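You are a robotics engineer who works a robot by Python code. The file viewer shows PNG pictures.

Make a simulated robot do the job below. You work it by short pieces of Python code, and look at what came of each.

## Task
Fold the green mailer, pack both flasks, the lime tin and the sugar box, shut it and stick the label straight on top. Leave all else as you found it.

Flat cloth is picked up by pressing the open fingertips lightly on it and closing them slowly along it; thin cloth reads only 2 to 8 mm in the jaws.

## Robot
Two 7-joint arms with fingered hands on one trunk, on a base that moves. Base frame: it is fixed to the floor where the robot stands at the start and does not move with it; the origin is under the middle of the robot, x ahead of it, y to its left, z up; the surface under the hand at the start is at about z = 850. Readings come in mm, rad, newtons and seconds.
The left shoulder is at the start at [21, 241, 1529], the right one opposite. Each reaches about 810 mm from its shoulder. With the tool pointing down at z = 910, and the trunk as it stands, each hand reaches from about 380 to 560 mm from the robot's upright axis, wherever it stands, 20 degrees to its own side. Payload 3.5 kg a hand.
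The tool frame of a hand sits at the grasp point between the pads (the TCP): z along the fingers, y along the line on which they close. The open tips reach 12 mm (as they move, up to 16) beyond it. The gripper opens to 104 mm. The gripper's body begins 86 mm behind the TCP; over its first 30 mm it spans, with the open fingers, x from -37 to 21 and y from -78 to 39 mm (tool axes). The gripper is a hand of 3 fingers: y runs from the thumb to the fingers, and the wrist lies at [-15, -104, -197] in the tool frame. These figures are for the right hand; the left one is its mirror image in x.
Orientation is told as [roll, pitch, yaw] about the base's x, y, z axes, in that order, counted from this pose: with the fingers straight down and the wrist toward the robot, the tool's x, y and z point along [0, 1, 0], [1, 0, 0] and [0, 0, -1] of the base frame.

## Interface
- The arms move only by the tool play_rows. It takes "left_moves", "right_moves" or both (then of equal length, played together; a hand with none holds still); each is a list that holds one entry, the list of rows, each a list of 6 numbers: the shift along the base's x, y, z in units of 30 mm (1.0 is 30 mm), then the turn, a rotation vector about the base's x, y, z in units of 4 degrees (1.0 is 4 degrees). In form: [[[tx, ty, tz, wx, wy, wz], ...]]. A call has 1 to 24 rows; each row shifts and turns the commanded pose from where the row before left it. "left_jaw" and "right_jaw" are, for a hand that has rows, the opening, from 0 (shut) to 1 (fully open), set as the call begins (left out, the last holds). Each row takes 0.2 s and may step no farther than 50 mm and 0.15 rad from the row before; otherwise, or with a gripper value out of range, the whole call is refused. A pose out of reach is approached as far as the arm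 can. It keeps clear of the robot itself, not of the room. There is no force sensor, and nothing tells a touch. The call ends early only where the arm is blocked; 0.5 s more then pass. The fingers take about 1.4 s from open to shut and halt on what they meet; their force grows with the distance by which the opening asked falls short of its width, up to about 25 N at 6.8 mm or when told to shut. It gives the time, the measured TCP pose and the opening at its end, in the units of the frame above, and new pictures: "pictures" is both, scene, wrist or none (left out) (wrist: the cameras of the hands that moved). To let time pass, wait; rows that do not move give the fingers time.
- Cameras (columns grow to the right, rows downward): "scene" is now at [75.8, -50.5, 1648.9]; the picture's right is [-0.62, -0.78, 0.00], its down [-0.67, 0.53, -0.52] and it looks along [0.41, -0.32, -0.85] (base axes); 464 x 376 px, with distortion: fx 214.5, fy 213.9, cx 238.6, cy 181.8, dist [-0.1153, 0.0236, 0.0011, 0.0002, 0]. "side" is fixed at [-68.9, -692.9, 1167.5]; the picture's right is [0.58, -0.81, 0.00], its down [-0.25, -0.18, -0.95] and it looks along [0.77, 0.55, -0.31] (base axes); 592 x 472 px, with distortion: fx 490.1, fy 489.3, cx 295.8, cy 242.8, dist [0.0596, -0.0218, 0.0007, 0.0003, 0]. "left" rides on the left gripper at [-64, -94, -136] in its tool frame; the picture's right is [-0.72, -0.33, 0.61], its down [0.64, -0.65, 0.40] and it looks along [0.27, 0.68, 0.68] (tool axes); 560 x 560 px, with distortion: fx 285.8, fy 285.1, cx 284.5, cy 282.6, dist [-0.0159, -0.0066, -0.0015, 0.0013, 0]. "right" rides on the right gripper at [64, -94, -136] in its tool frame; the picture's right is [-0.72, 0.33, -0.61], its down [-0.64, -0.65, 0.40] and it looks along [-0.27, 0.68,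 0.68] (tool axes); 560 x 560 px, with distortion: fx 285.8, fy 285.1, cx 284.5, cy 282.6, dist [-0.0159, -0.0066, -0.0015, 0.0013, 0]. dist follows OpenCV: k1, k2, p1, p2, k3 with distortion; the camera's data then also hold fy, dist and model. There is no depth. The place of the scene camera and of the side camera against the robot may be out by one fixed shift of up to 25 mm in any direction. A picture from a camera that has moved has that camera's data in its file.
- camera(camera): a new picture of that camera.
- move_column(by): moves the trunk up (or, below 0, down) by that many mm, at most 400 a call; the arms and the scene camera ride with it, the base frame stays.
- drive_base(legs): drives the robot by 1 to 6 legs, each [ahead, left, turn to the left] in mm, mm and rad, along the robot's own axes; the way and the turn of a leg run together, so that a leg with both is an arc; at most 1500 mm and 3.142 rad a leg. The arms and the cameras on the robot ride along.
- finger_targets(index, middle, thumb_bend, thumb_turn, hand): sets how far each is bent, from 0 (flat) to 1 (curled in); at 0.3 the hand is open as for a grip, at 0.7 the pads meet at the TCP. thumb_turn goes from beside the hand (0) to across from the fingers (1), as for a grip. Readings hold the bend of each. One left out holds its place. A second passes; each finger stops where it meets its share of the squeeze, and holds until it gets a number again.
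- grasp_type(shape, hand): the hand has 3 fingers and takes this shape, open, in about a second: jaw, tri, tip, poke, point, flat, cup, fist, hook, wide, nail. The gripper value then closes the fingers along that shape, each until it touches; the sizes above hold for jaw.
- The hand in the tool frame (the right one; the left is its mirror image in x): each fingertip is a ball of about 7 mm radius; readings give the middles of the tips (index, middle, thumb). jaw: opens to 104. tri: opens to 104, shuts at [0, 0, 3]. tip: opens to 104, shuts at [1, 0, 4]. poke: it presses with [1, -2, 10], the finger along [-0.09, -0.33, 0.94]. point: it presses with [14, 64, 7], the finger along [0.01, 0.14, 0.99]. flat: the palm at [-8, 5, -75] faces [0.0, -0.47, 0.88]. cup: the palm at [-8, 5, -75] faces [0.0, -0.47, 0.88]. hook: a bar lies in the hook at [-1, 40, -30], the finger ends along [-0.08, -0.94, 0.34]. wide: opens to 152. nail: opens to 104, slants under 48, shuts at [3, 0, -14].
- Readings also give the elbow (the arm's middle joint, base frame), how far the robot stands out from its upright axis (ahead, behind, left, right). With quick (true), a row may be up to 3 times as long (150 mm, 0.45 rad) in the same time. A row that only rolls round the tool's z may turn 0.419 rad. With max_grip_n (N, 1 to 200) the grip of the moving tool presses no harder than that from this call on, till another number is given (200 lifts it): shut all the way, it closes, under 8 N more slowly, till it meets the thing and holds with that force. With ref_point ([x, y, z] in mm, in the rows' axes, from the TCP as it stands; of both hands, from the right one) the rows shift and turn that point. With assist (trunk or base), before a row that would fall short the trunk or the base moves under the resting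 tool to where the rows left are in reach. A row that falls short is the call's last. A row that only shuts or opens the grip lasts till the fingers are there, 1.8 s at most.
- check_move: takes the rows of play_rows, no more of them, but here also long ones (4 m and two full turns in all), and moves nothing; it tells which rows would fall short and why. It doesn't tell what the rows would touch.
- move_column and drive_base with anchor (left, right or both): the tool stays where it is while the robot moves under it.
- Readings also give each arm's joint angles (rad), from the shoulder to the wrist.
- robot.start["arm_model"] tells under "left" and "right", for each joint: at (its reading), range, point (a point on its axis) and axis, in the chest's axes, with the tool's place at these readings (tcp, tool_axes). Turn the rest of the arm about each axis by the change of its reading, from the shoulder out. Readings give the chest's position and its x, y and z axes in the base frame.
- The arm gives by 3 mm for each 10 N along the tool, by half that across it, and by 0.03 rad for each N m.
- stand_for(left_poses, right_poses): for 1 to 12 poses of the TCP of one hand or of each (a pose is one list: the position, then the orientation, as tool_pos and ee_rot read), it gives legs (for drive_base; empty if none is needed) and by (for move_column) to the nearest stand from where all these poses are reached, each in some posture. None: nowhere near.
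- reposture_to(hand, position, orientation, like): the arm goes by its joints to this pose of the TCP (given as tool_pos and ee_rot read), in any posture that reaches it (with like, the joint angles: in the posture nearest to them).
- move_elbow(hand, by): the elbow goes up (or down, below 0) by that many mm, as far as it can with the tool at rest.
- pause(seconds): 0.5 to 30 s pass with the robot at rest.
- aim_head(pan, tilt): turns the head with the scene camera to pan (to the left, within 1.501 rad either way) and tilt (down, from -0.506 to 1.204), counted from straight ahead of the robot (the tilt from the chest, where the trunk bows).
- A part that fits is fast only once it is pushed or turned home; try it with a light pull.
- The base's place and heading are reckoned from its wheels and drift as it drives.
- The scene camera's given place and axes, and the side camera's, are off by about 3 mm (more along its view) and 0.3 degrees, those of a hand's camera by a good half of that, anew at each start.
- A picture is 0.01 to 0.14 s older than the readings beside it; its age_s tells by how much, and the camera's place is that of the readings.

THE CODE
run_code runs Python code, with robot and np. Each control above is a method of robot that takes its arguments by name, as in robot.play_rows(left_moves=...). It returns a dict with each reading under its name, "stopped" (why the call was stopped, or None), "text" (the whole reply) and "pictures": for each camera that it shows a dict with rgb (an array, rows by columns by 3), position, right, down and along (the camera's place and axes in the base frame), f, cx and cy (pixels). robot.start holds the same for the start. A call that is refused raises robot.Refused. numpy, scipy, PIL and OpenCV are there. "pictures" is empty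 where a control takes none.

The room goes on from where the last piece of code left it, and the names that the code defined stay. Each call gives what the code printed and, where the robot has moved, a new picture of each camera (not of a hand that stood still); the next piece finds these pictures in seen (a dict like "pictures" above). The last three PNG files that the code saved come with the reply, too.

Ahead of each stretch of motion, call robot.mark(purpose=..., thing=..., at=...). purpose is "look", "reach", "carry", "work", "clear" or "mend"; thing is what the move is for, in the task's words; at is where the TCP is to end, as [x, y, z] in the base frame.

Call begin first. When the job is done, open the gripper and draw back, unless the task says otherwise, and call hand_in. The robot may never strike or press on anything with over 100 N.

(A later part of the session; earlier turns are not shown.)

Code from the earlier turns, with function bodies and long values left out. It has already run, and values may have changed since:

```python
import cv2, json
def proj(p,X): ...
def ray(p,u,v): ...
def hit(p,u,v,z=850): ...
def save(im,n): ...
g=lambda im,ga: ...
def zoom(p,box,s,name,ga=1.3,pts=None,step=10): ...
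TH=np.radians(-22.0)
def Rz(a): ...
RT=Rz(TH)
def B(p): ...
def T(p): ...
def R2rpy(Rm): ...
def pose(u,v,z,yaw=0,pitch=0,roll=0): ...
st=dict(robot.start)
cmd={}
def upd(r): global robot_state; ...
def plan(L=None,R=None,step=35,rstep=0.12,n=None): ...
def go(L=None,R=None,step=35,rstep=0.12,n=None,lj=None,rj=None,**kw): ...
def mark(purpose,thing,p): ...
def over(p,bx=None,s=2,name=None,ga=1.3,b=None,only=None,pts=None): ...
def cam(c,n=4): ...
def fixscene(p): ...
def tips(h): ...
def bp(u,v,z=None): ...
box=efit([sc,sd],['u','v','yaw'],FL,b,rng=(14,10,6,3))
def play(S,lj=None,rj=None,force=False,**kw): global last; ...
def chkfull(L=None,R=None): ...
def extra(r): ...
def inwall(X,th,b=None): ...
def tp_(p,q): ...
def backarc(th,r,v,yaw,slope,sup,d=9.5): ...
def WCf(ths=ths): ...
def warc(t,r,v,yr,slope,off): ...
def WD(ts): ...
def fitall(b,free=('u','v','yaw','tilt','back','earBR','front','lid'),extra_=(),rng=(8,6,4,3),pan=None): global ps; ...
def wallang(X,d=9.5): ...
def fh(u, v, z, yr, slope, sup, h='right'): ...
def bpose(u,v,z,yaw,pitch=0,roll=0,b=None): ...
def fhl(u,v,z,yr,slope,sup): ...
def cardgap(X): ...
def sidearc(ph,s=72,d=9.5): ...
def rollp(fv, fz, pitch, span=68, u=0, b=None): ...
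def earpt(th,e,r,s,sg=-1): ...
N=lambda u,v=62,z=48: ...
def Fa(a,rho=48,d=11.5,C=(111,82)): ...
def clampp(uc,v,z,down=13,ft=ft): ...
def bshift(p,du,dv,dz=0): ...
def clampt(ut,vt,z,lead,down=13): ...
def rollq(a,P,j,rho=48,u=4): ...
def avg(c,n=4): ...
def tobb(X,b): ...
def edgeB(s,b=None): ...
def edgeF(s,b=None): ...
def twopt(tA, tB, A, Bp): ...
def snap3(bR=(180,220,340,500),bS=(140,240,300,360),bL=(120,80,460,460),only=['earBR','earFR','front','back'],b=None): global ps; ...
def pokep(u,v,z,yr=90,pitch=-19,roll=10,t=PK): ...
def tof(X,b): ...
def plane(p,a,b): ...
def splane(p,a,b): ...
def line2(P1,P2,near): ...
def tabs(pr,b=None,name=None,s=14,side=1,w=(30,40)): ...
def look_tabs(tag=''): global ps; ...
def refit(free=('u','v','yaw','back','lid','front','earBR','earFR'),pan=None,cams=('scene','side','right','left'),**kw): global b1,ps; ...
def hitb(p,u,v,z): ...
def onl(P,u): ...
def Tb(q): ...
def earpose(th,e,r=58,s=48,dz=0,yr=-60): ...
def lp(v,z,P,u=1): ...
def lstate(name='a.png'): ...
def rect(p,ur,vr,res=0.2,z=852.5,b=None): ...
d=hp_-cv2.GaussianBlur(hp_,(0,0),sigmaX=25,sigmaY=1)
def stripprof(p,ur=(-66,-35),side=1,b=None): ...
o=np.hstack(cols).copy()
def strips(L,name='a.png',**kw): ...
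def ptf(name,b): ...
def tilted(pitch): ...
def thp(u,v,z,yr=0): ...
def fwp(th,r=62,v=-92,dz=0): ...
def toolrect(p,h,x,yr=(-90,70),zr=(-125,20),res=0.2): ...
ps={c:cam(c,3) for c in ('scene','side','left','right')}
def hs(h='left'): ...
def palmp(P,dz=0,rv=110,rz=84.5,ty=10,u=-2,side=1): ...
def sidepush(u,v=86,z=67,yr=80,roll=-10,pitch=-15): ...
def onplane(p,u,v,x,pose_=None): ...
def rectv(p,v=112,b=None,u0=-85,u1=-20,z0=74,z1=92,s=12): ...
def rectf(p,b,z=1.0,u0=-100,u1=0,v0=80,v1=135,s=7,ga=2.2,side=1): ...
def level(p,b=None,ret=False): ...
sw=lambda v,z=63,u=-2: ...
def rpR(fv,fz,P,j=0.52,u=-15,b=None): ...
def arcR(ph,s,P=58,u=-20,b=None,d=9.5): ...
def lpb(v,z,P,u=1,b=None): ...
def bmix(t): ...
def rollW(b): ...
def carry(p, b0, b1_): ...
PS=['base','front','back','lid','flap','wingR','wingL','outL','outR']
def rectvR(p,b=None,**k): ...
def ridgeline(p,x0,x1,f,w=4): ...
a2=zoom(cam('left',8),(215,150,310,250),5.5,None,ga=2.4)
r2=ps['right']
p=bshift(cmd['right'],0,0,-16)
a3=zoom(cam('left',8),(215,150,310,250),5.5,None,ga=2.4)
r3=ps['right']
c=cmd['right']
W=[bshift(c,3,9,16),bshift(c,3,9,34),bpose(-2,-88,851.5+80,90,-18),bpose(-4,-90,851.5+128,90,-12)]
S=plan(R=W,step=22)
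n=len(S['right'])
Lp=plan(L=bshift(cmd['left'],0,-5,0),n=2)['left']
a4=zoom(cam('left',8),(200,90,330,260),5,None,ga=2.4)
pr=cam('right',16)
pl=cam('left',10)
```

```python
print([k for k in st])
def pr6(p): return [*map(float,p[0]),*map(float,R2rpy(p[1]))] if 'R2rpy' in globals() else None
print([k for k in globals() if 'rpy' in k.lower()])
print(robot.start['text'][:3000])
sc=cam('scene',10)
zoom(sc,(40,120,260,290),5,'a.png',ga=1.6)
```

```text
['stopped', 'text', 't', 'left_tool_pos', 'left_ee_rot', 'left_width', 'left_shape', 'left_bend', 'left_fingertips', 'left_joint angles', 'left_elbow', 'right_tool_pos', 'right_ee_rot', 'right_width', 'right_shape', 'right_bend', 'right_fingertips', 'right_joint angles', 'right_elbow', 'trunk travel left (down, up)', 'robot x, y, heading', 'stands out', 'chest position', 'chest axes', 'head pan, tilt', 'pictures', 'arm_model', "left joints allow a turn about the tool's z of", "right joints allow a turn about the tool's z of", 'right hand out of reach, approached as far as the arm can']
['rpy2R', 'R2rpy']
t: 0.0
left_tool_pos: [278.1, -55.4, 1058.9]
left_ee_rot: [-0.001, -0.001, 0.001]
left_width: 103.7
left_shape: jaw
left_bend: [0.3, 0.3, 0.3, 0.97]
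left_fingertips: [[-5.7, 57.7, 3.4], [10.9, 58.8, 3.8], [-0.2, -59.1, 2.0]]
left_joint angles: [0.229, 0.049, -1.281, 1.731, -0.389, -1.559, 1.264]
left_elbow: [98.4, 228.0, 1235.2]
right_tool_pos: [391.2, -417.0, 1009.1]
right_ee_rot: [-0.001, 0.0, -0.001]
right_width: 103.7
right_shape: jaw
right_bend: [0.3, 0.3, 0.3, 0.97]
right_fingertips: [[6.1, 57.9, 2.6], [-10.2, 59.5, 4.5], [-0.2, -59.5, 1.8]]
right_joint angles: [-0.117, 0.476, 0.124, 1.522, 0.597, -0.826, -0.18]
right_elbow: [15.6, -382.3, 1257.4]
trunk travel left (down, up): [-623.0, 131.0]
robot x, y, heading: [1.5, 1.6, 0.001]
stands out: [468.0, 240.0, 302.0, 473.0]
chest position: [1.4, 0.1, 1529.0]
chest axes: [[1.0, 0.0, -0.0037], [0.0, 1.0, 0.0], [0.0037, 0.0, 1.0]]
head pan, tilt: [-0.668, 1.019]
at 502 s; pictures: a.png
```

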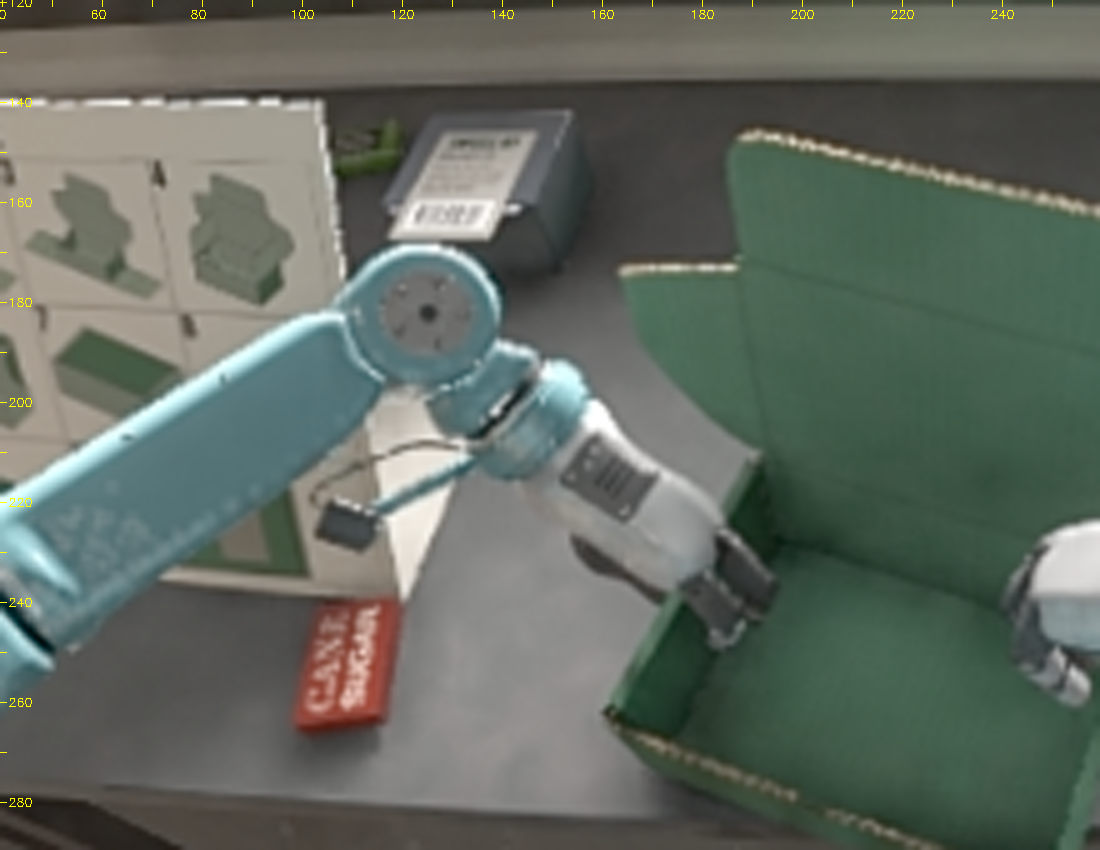

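```python
def p6(p): return [*map(float,p[0]),*map(float,R2rpy(p[1]))]
def stand(L=None,R=None):
    a={}
    if L: a['left_poses']=[p6(p) for p in L]
    if R: a['right_poses']=[p6(p) for p in R]
    r=robot.stand_for(**a)
    s=np.array(st['robot x, y, heading'],float)
    if r.get('legs') is None: return r['text'][:200]
    for a_,l_,c in r['legs']:
        V=np.eye(2) if abs(c)<1e-4 else np.array([[np.sin(c),-(1-np.cos(c))],[1-np.cos(c),np.sin(c)]])/c
        s[:2]+=Rz(s[2])[:2,:2]@V@[a_,l_];s[2]+=c
    return T([s[0],s[1],0])[:2].round(),round(np.degrees(s[2]-TH)),r['by'],r['text'][:160].replace('\n',' ')
for nm,p in dict(tin0=pose(288,230,862,0),tin_p=pose(288,230,862,0,-15),tin90=pose(288,230,862,-90,0,25),green=pose(300,590,865,0),amber=pose(180,690,865,0),amber90=pose(180,690,865,90),label=pose(155,427,930,0,-60)).items():
    print(nm,stand(L=[p]))
print(stand(R=[pose(288,230,862,0)]))
```

```text
tin0 (array([-387.,   55.]), -30, 0.0, 'legs: [[150.0, 0.0, 0.0], [0.0, 0.0, -0.524]] by: 0.0')
tin_p (array([-462.,   55.]), -30, -100.0, 'legs: [[75.0, 0.0, 0.0], [0.0, 0.0, -0.524]] by: -100.0')
tin90 (array([-312.,  205.]), -30, 0.0, 'legs: [[225.0, 150.0, 0.0], [0.0, 0.0, -0.524]] by: 0.0')
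green (array([-312.,  430.]), 0, -100.0, 'legs: [[225.0, 375.0, 0.0]] by: -100.0')
amber (array([-312.,  280.]), 0, 0.0, 'legs: [[225.0, 225.0, 0.0]] by: 0.0')
amber90 (array([-312.,  205.]), -15, 0.0, 'legs: [[225.0, 150.0, 0.0], [0.0, 0.0, -0.262]] by: 0.0')
label (array([-537.,   55.]), 0, -200.0, 'legs: [] by: -200.0')
(array([-312.,  355.]), 15, 0.0, 'legs: [[225.0, 300.0, 0.0], [0.0, 0.0, 0.262]] by: 0.0')
at 502 s; pictures: scene, side
```

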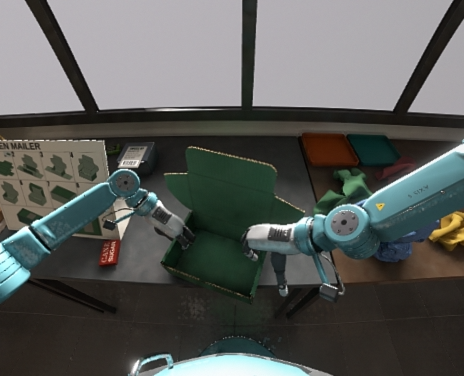

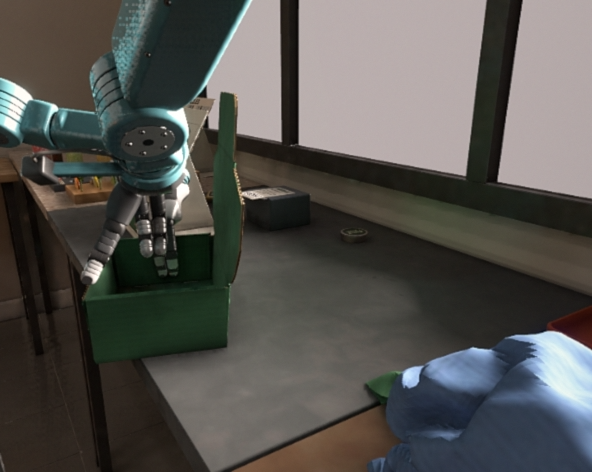

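```python
pl=cam('left',6)
ax=T([st['robot x, y, heading'][0],st['robot x, y, heading'][1],0])[:2];print(ax,T(pl['position']))
pts=[B([ax[0],ax[1],z]) for z in range(200,1101,100)]
pts+=[B([ax[0]+r,ax[1],850]) for r in(100,150,200,250,307)]
zoom(pl,(220,0,560,260),3,'a.png',ga=1.6,pts=np.array(pts),step=20)
print(proj(pl,np.array(pts)).round())
```

```text
[-536.7031543    54.51719143] [-149.53874128  331.41409876 1005.6       ]
[[   524.    264.]
 [   519.    242.]
 [   512.    216.]
 [   504.    184.]
 [   494.    144.]
 [   480.     92.]
 [   461.     24.]
 [   432.    -68.]
 [-10000. -10000.]
 [-10000. -10000.]
 [   399.     48.]
 [   374.     83.]
 [   348.    120.]
 [   322.    156.]
 [   292.    198.]]
at 502 s; pictures: a.png
```

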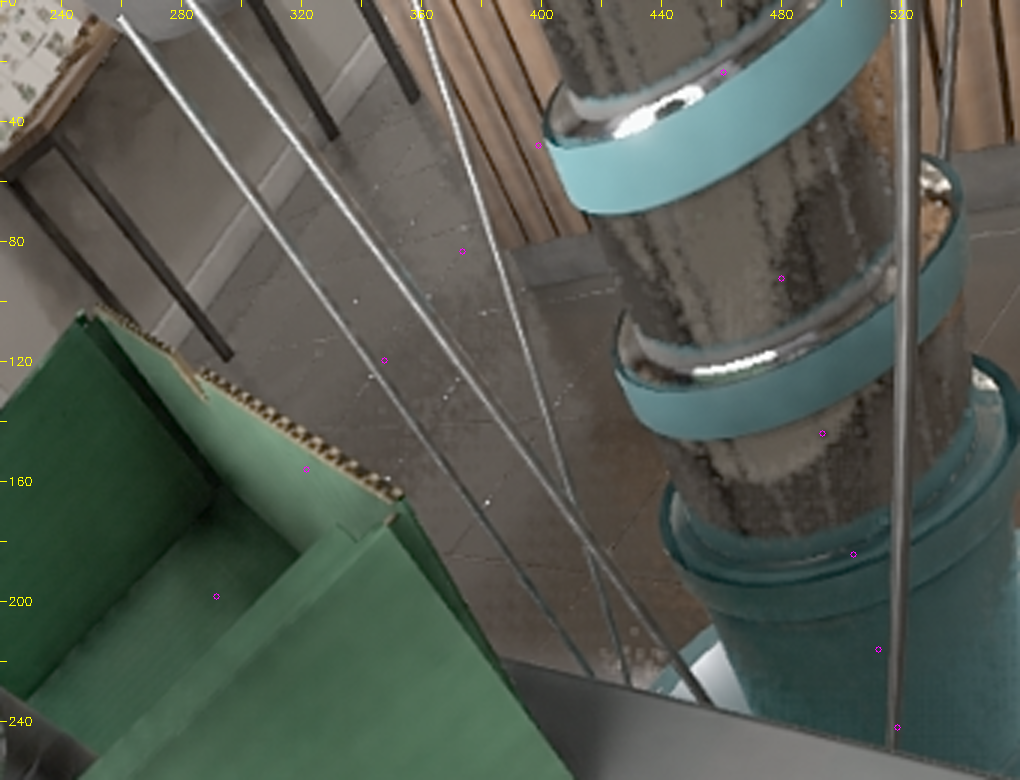

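```python
def plane_(p,a,b):
    o=T(p['position']);d1=T(hit(p,*a,0))-o if False else None
    def dr(q):
        d=ray(p,*q)
        if isinstance(d,tuple): d=d[1]
        return RT.T@d
    n=np.cross(dr(a),dr(b));n/=np.linalg.norm(n);return n,n@o
def mir(n,c):
    m=n*[1,-1,1];return m,c-2*ax[1]*n[1]
def line_at(P1,P2,z):
    A=np.array([P1[0][:2],P2[0][:2]]);return np.linalg.solve(A,[P1[1]-P1[0][2]*z,P2[1]-P2[0][2]*z])-ax
A_=plane_(pl,(260,5.5),(417,225));B_=plane_(pl,(285,0),(457,234));C_=plane_(pl,(361,0),(429,227));D_=plane_(pl,(522,0),(517.5,250))
for z in(300,600,850,950,1050): print(z,line_at(mir(*A_),B_,z).round(),line_at(mir(*C_),D_,z).round())
o=T(pl['position']);d=RT.T@ray(pl,260,5.5)
for z in (900,950,1000): print(z,(o+d*(z-o[2])/d[2])[:2]-ax)
```

```text
300 [149.  52.] [167.  76.]
600 [172.  36.] [96. 85.]
850 [191.  23.] [36. 92.]
950 [198.  17.] [12. 96.]
1050 [206.  12.] [-12.  99.]
Traceback (most recent call last):
  File "code225", line 14, in <module>
    o=T(pl['position']);d=RT.T@ray(pl,260,5.5)
                          ~~~~^~~~~~~~~~~~~~~~
ValueError: matmul: Input operand 1 has a mismatch in its core dimension 0, with gufunc signature (n?,k),(k,m?)->(n?,m?) (size 2 is different from 3)
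at 502 s; pictures: none, as the robot has not moved
```

```python
def topv(p,u0,u1,v0,v1,z=860,s=2,ga=1.4):
    vv,uu=np.meshgrid(np.arange(v1,v0,-1/s),np.arange(u1,u0,-1/s))
    Q=np.stack([uu.ravel(),vv.ravel(),np.full(uu.size,z)],1)
    uv=proj(p,B(Q)).astype(np.float32)
    im=cv2.remap(g(p['rgb'],ga),uv[:,0].reshape(uu.shape),uv[:,1].reshape(uu.shape),cv2.INTER_CUBIC).copy()
    stp=50 if s<3 else 20
    for v in range(int(np.ceil(v0/stp))*stp,int(v1),stp):
        x=int((v1-v)*s);cv2.line(im,(x,0),(x,8),(255,255,0),1);cv2.putText(im,str(v),(x-14,20),0,0.4,(255,255,0),1)
    for u in range(int(np.ceil(u0/stp))*stp,int(u1),stp):
        y=int((u1-u)*s);cv2.line(im,(0,y),(8,y),(255,255,0),1);cv2.putText(im,str(u),(10,y+4),0,0.4,(255,255,0),1)
    return im
s0=fixscene(robot.start['pictures']['scene'])
save(np.hstack([topv(s0,-200,330,-520,-140,s=1.6),topv(cam('scene',6),-200,330,-520,-140,s=1.6)]),'a.png')
save(cv2.resize(g(s0['rgb'],1.4),None,fx=2.4,fy=2.4,interpolation=cv2.INTER_CUBIC),'b.png')
```

```text
(p, x0, x1, y0, y1, z=852.5, s=1.0, grid=50, gain=1.3)
at 502 s; pictures: a.png, b.png
```

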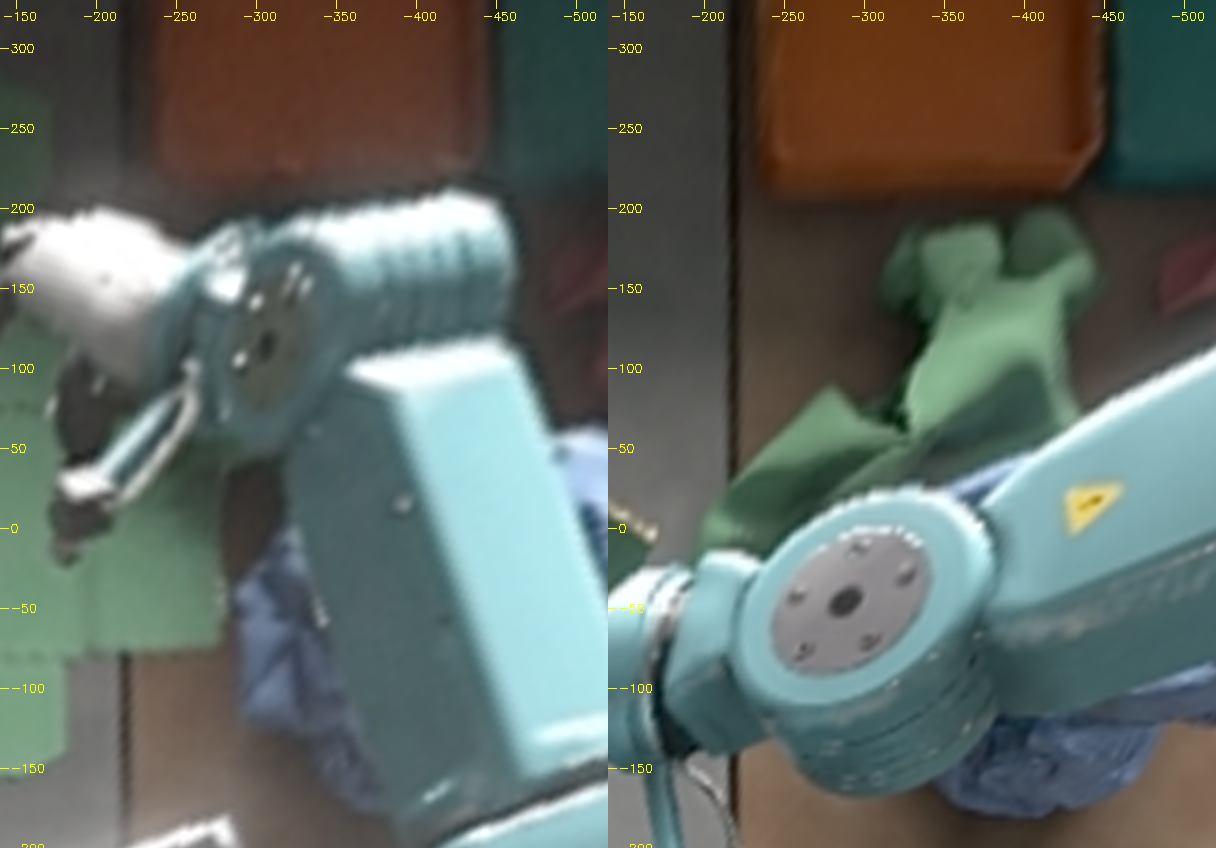

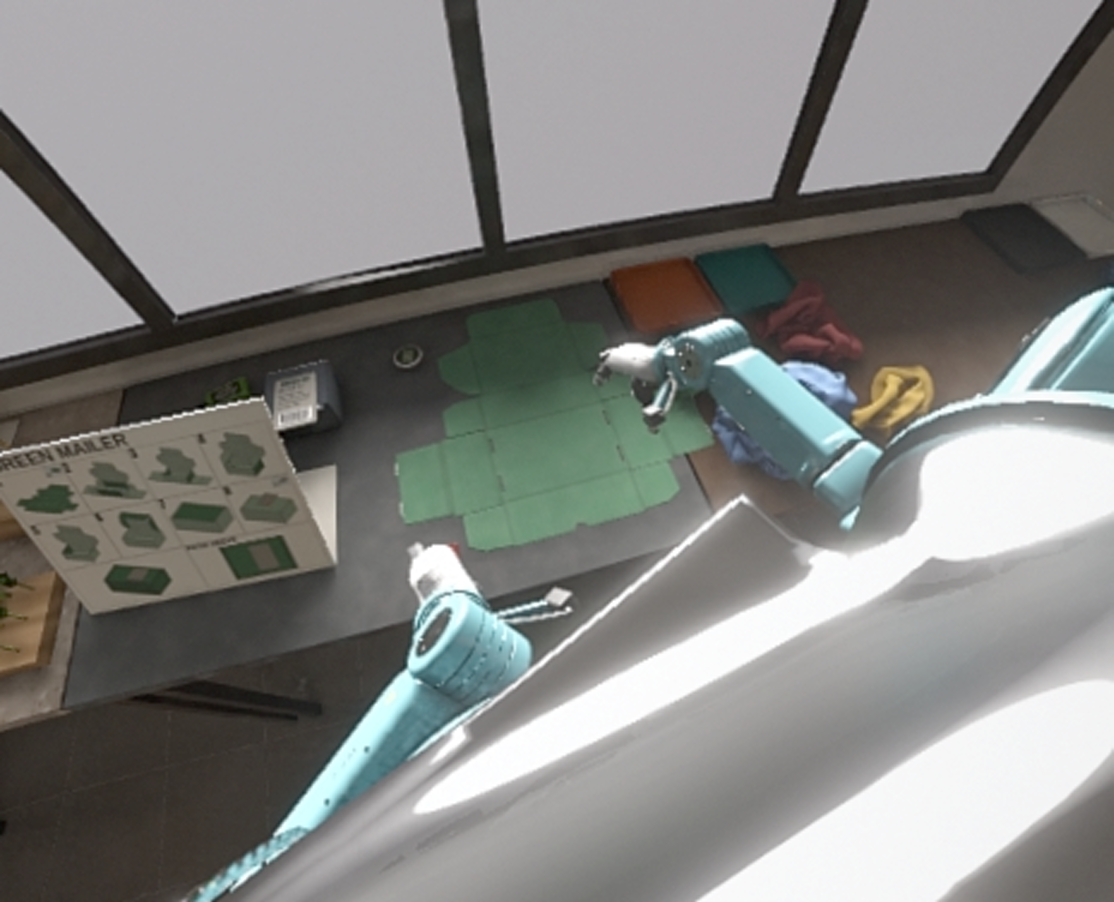

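```python
bt=dict(box,u=-72,v=100,yaw=3)
c0=cmd['left'];b0=dict(box)
WL=[carry(c0,b0,bmix(t)) for t in np.linspace(0,1,7)[1:]]
WR=[pose(-215,-70,992,50,-8),pose(-190,-165,985,20,-2),pose(-130,-200,950,0)]
S=plan(L=WL,R=WR,step=22,rstep=0.11);print(len(S['left']),chkfull(L=S['left'],R=S['right']))
mark('carry','green mailer',WL[-1])
play(S,rj=0.0)
b_=refit(free=('u','v','yaw','front','back','lid'),pan=PS,cams=('scene','side','left'),u=-74,v=100,yaw=0)
hs()
sd0=robot.start['pictures']['side']
save(np.vstack([zoom(sd0,(300,280,592,440),3.4,None),zoom(ps['side'],(300,280,592,440),3.4,None)]),'a.png')
```

```text
13 every row is in reach
{'u': np.float64(-83.1), 'v': np.float64(99.7), 'yaw': np.float64(-1.2), 'back': np.float64(83.4), 'lid': np.float64(3.9)} n [319, 227] med 0.6
{'u': np.float64(-82.9), 'v': np.float64(102.0), 'yaw': np.float64(-1.0), 'front': np.float64(86.6), 'back': np.float64(81.8), 'lid': np.float64(5.9)} n [293, 195, 127] med 0.54
left TCP box [  3.2 121.6  27.2] err [ 0.4 -0.9  1.2] ang 0.1 bend [0.63, 0.62, 0.73, 1.0] w 12.0
   tips box [[-2.2, 104.3, 26.1], [15.6, 103.6, 25.0], [3.6, 123.0, 26.4]] tool [[-6.4, 16.8, 2.6], [11.4, 18.4, 3.8], [0.4, -1.4, 0.7]]
at 505 s; pictures: scene, right, left, side, a.png
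```

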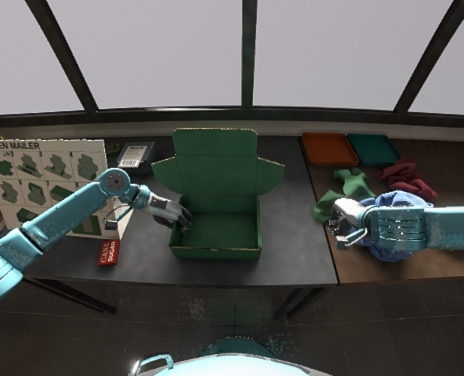

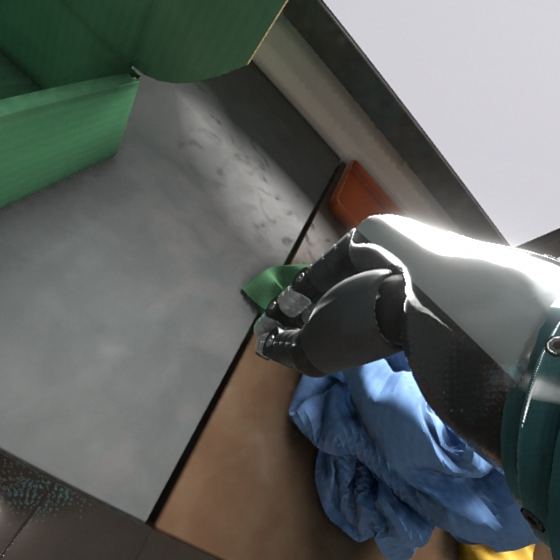

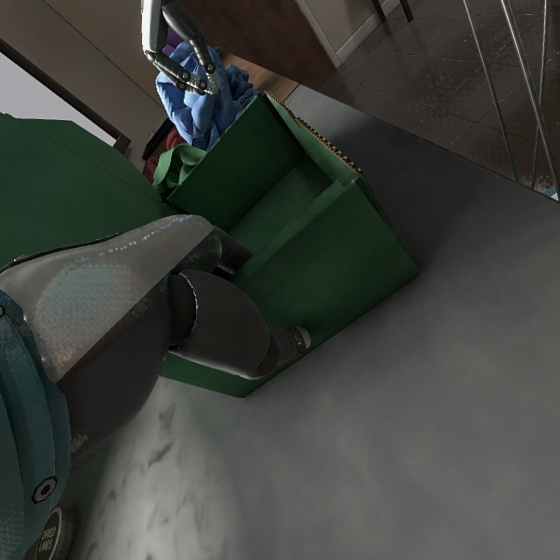

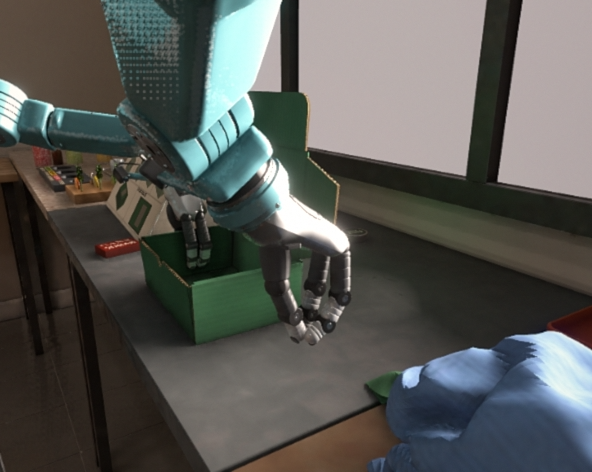

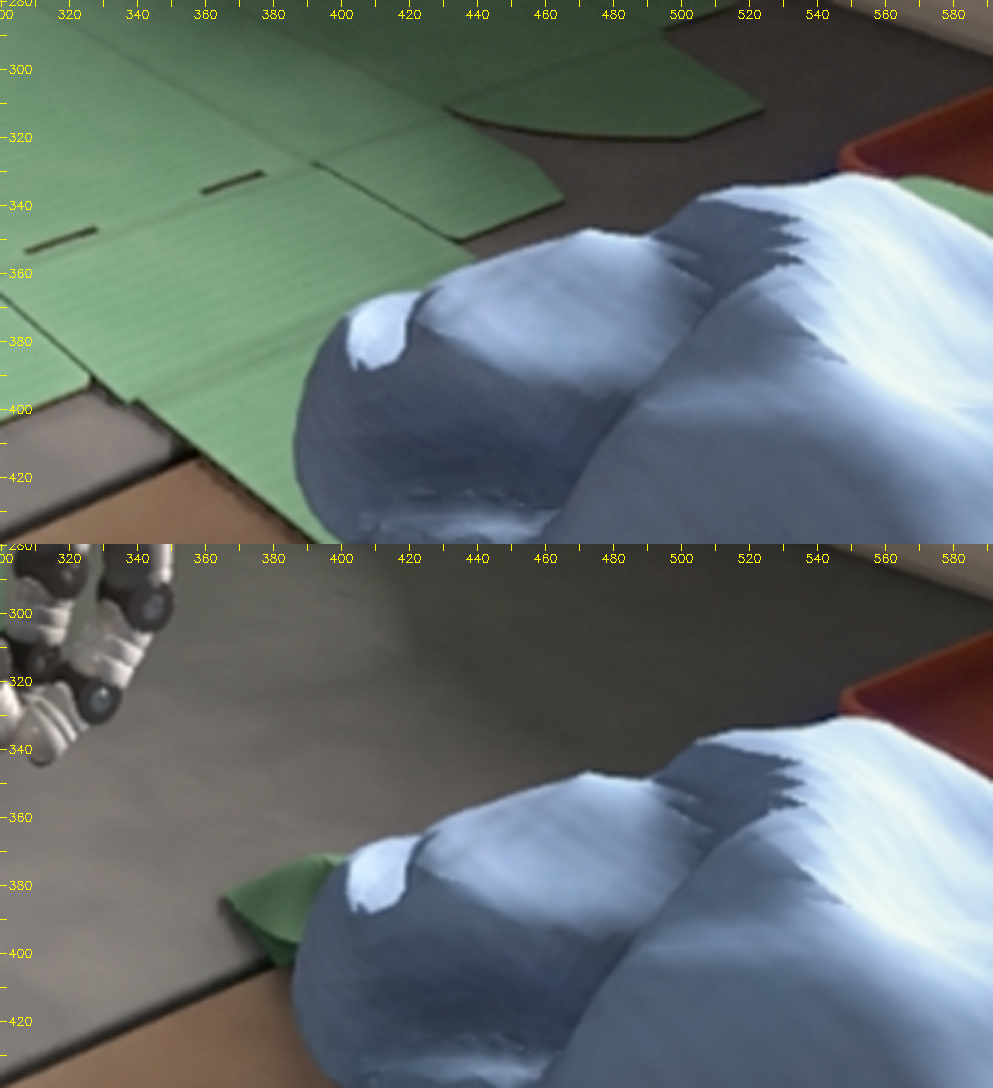

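```python
r0=robot.start['pictures']['right']
print(T(r0['position']).round())
save(cv2.resize(g(r0['rgb'],1.5),None,fx=1.8,fy=1.8,interpolation=cv2.INTER_CUBIC),'a.png')
save(np.hstack([topv(r0,-150,330,-520,-140,s=1.6,z=865),topv(cam('scene',6),-150,330,-520,-140,s=1.6,z=865)]),'b.png')
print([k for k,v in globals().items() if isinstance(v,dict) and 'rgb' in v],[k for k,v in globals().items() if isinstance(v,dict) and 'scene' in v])
import os,glob;print(sorted(glob.glob('*'))[:80])
```

```text
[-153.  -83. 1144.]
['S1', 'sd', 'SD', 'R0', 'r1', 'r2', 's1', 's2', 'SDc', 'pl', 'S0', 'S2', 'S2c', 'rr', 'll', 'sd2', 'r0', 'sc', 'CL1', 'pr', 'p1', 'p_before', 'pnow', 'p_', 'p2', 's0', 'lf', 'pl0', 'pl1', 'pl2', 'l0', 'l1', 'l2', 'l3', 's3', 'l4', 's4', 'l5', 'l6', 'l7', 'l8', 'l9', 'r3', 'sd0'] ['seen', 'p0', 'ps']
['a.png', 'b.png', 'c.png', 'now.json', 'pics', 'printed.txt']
at 505 s; pictures: a.png, b.png
```

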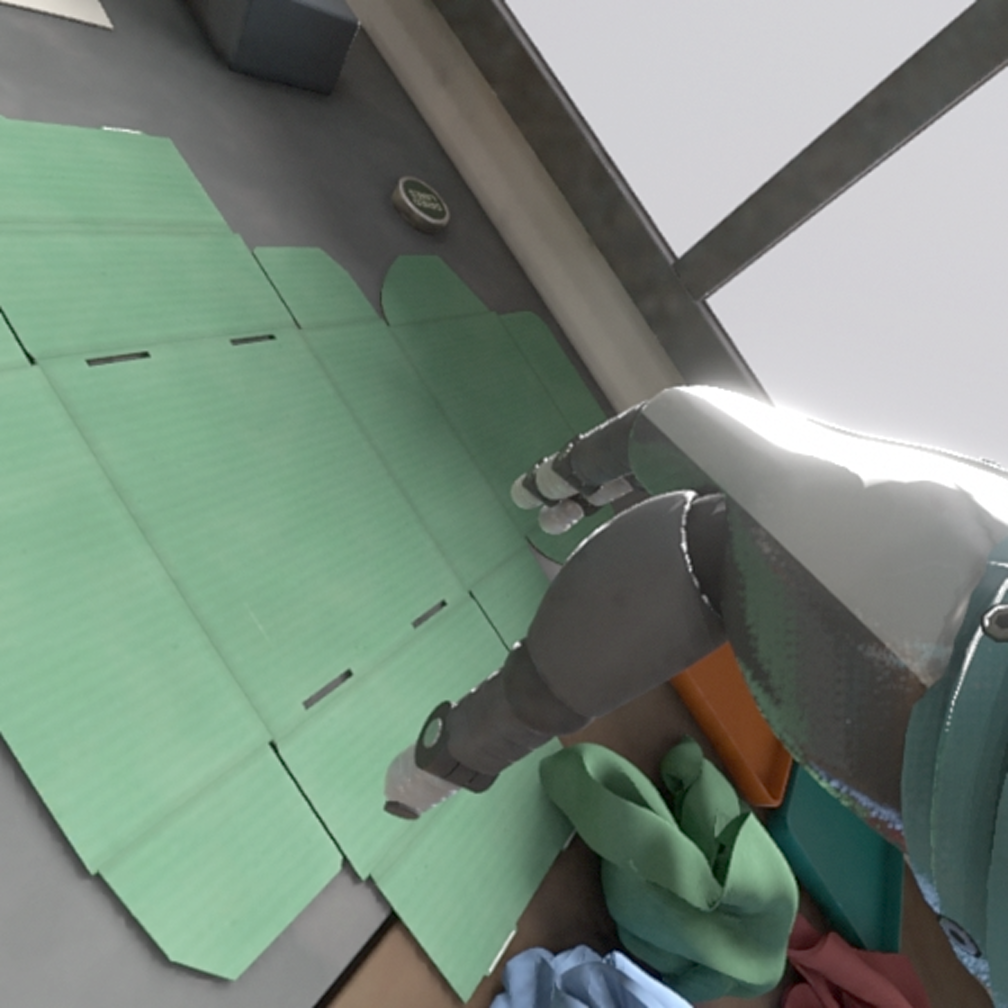

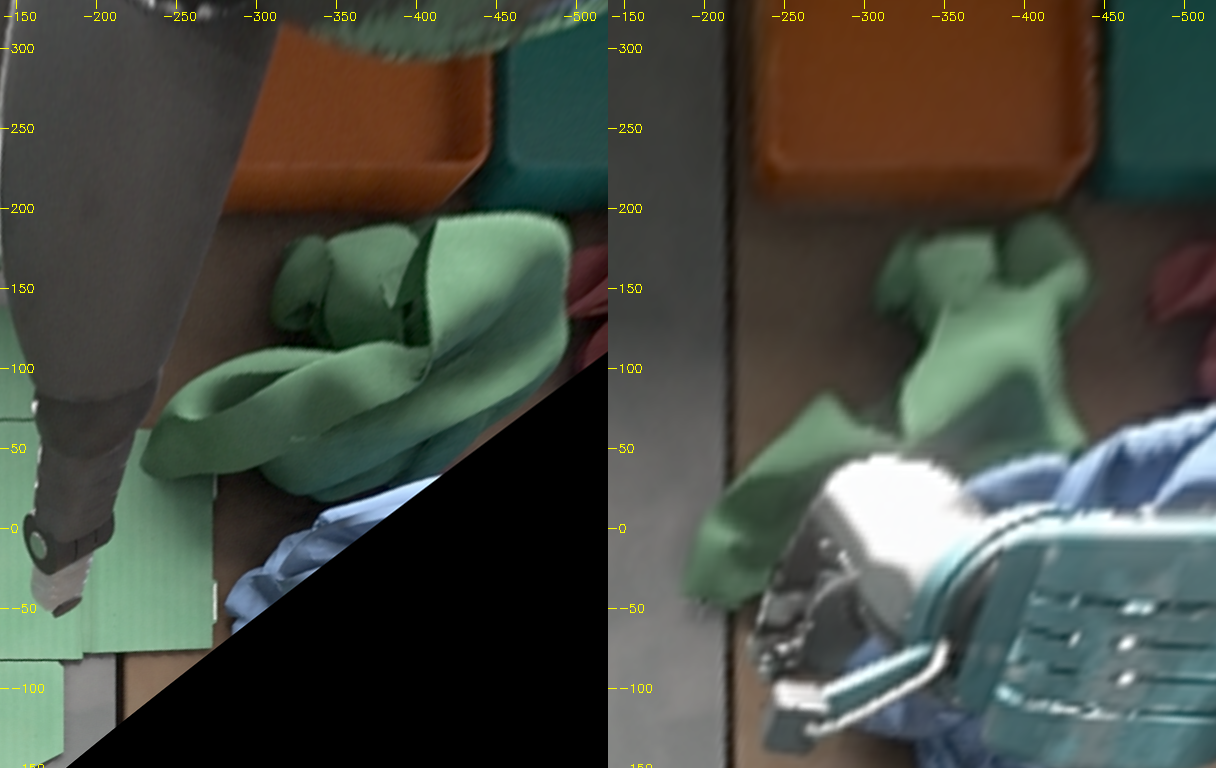

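```python
def cp(u,v,z): return pose(u,v,z,-22,-20)
WR1=[cp(-100,-205,900),cp(-78,-212,866)]
WL1=[lpb(115,29,4),lpb(114,70,2),lpb(118,104,0)]
S=plan(L=WL1,R=WR1,step=18);S['left']=[cmd['left']]+S['left'];S['right']=S['right']+[S['right'][-1]]
mark('mend','green cloth',WR1[-1])
play(S,lj=0.5,max_grip_n=25)
print(tips('right').round())
top=lpb(141.5,101,0,u=-2)
mark('mend','green cloth',cp(40,-260,866))
go(L=top,R=[cp(-20,-235,866),cp(40,-260,866)],step=16)
hs();print(tips('right').round())
b_=refit(free=('u','v','yaw','front','back','lid'),pan=PS,cams=('scene','side','left'))
hs()
save(np.hstack([topv(r0,-150,330,-520,-140,s=1.6,z=865),topv(cam('scene',6),-150,330,-520,-140,s=1.6,z=865)]),'b.png')
```

```text
[[ -69. -209.  864.]
 [ -76. -222.  864.]
 [ -78. -214.  865.]]
left TCP box [ -1.  139.5 102.8] err [ 1.  -2.   1.8] ang 0.4 bend [0.5, 0.5, 0.51, 1.0] w 52.9
   tips box [[-6.6, 106.1, 98.5], [10.3, 107.0, 98.1], [-1.3, 173.1, 100.7]] tool [[-5.8, 33.4, 4.1], [11.1, 32.6, 4.6], [-0.2, -33.6, 2.3]]
[[  50. -255.  864.]
 [  41. -267.  863.]
 [  41. -257.  862.]]
{'u': np.float64(-83.2), 'v': np.float64(91.7), 'yaw': np.float64(-0.7), 'back': np.float64(81.3), 'lid': np.float64(6.6)} n [324, 231] med 0.63
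{'u': np.float64(-83.2), 'v': np.float64(93.7), 'yaw': np.float64(-0.8), 'front': np.float64(87.2), 'back': np.float64(82.6), 'lid': np.float64(4.9)} n [309, 203, 141] med 0.52
left TCP box [ -0.3 147.7 102.8] err [ 1.  -2.   1.8] ang 0.4 bend [0.5, 0.5, 0.51, 1.0] w 52.9
   tips box [[-6.1, 114.3, 98.5], [10.8, 115.2, 98.1], [-0.6, 181.3, 100.7]] tool [[-5.8, 33.4, 4.1], [11.1, 32.6, 4.6], [-0.2, -33.6, 2.3]]
at 509 s; pictures: scene, right, left, side, b.png
```

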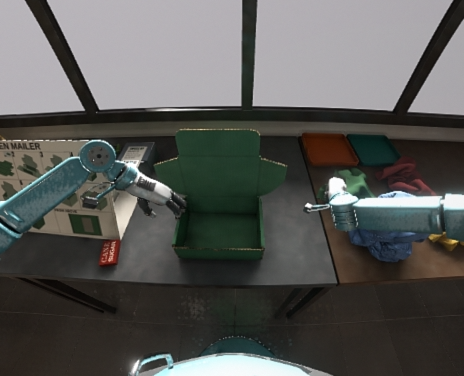

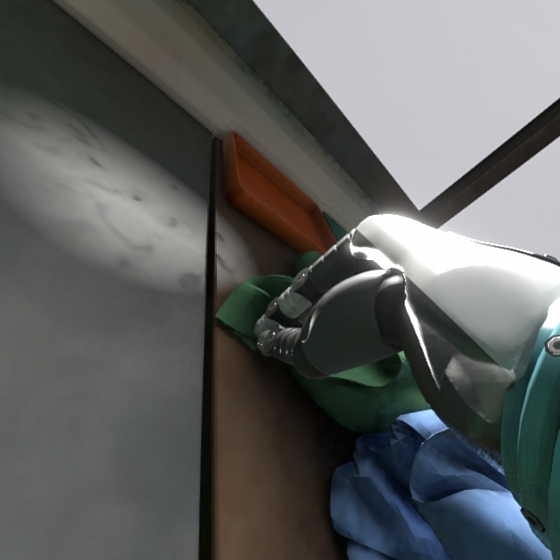

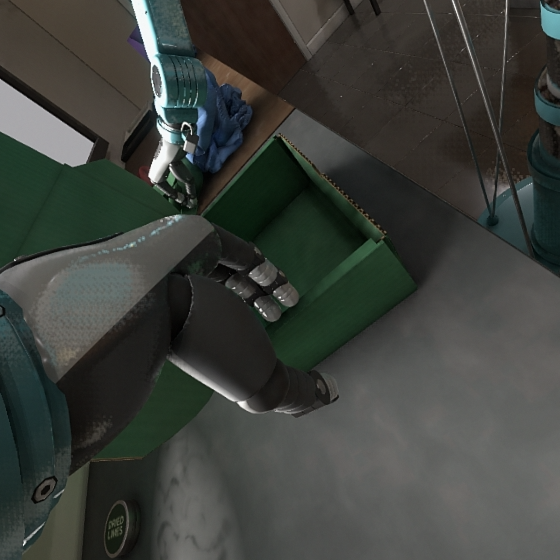

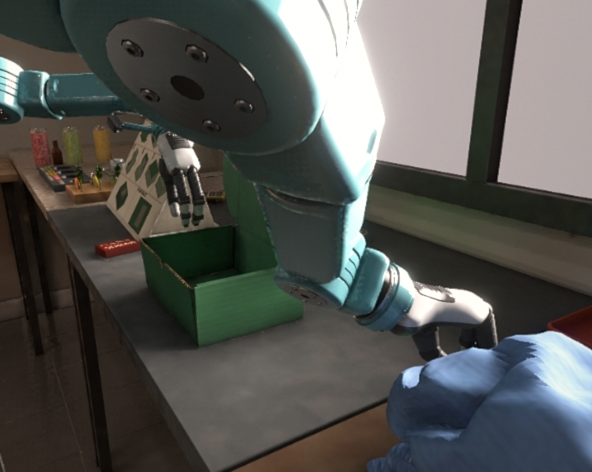

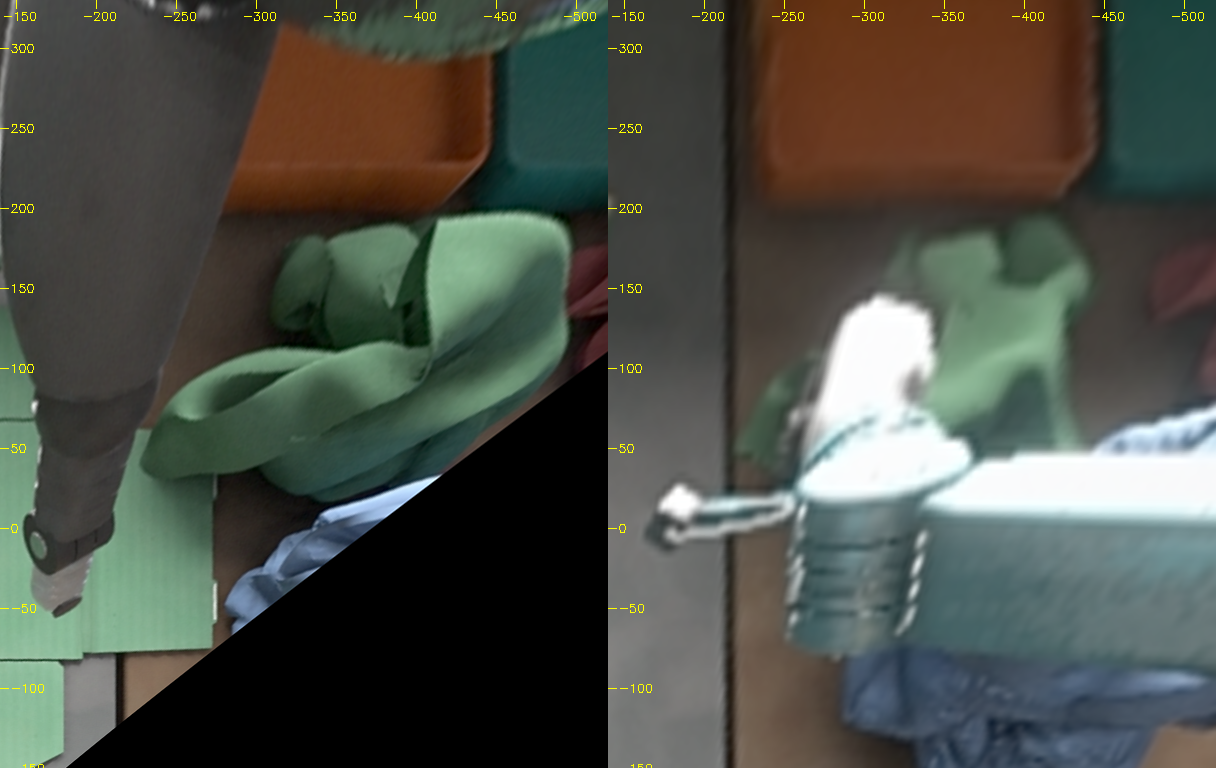

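```python
over(ps['left'],(170,120,430,380),3.5,'a.png',only=['base','outL','outR','front'],ga=1.8,pts=np.array([bp(-5,108.5,851.5+82),bp(-40,108.5,851.5+82),bp(-70,108.5,851.5+82)]))
pk=lpb(143.8,81.5,0,u=-1)
WL=[lpb(143.8,97,0,u=-1),pk]
WR=[cp(15,-250,872),cp(-20,-235,930),pose(-150,-205,1020,-5,-8),pose(-250,-190,1070,10,0)]
S=plan(R=WR,step=32);n=len(S['right']);SL=plan(L=WL,n=n)['left'];S['left']=SL
print(n,chkfull(L=S['left'],R=S['right']))
mark('work','left inner wall of the green mailer',pk)
play(S,rj=0.3)
hs()
b_=refit(free=('u','v','yaw','front','back','lid'),pan=PS,cams=('scene','side','left'))
hs()
save(np.hstack([topv(r0,-150,330,-520,-140,s=1.6,z=865),topv(cam('scene',6),-150,330,-520,-140,s=1.6,z=865)]),'b.png')
zoom(cam('left',6),(220,180,420,380),5,'c.png',ga=1.9)
```

```text
12 right hand would fall short: row 9, 10, 11, 12 (row 9: joint 4 at its end (1 is at the shoulder); short by 21.0 mm and 0.052 rad; the last pose is in reach with the trunk moved by 150.0 mm; with assist the robot looks for a place from which the rows are in reach)
Traceback (most recent call last):
  File "code230", line 8, in <module>
    play(S,rj=0.3)
    ~~~~^^^^^^^^^^
Short: right hand would fall short: row 9, 10, 11, 12 (row 9: joint 4 at its end (1 is at the shoulder); short by 21.0 mm and 0.052 rad; the last pose is in reach with the trunk moved by 150.0 mm; with assist the robot looks for a place from which the rows are in reach)
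left fingertips at the last pose, as now bent (base frame): [[465.0, -111.0, 929.0], [480.0, -118.0, 929.0], [496.0, -52.0, 930.0]]
right fingertips at the last pose, as now bent (base frame): [[173.0, -413.0, 1066.0], [167.0, -426.0, 1067.0], [165.0, -416.0, 1068.0]]
at 509 s; pictures: scene, side, a.png
```

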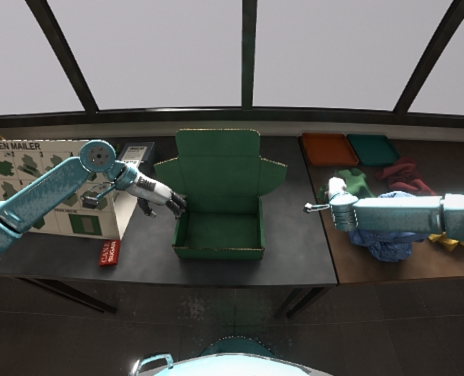

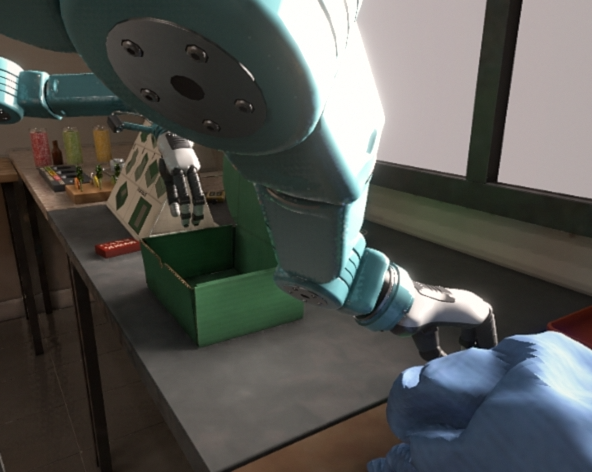

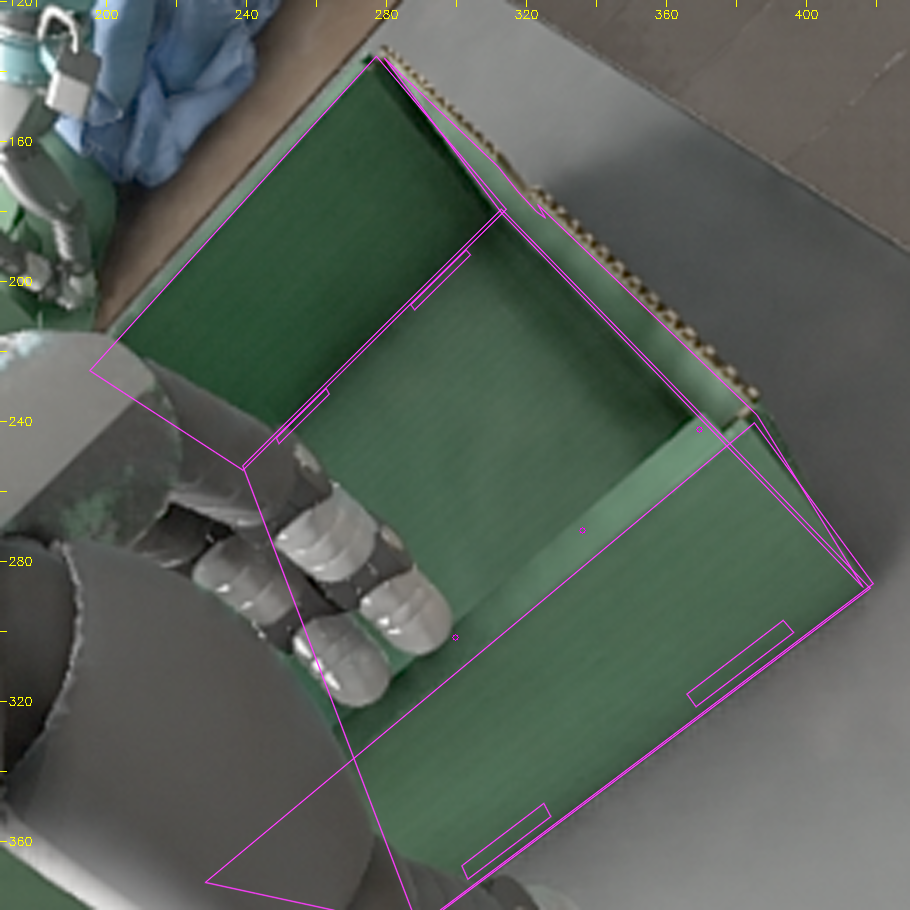

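```python
pk=lpb(143.3,81.5,0,u=-1)
WL=[lpb(143.3,97,0,u=-1),pk]
WR=[cp(15,-250,872),cp(-15,-235,925),pose(-115,-200,965,0,-5)]
S=plan(R=WR,step=28);n=len(S['right']);SL=plan(L=WL,n=n)['left'];S['left']=SL
print(n,chkfull(L=S['left'],R=S['right']))
mark('work','left inner wall of the green mailer',pk)
play(S,rj=0.3)
hs()
b_=refit(free=('u','v','yaw','front','back','lid'),pan=PS,cams=('scene','side','left'))
hs()
save(np.hstack([topv(r0,-150,330,-520,-140,s=1.6,z=865),topv(cam('scene',6),-150,330,-520,-140,s=1.6,z=865)]),'b.png')
zoom(cam('left',6),(220,180,420,380),5,'c.png',ga=1.9)
```

```text
8 every row is in reach
left TCP box [ -0.3 139.1  90.9] err [ 0.7 -4.2  9.4] ang 1.3 bend [0.49, 0.51, 0.51, 1.0] w 51.7
   tips box [[-6.9, 106.1, 86.9], [9.9, 107.0, 87.5], [-0.3, 172.6, 88.0]] tool [[-6.6, 32.9, 4.5], [10.2, 32.0, 4.1], [-0.2, -33.6, 2.3]]
{'u': np.float64(-83.3), 'v': np.float64(92.1), 'yaw': np.float64(-0.8), 'back': np.float64(83.7), 'lid': np.float64(3.4)} n [314, 264] med 0.75
{'u': np.float64(-83.4), 'v': np.float64(92.6), 'yaw': np.float64(-0.7), 'front': np.float64(86.5), 'back': np.float64(83.4), 'lid': np.float64(3.6)} n [300, 215, 112] med 0.62
left TCP box [1.000e-01 1.402e+02 9.090e+01] err [ 0.7 -4.2  9.4] ang 1.3 bend [0.49, 0.51, 0.51, 1.0] w 51.7
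   tips box [[-6.6, 107.3, 86.9], [10.2, 108.1, 87.5], [0.1, 173.8, 88.0]] tool [[-6.6, 32.9, 4.5], [10.2, 32.0, 4.1], [-0.2, -33.6, 2.3]]
at 512 s; pictures: scene, right, left, side, b.png, c.png
```

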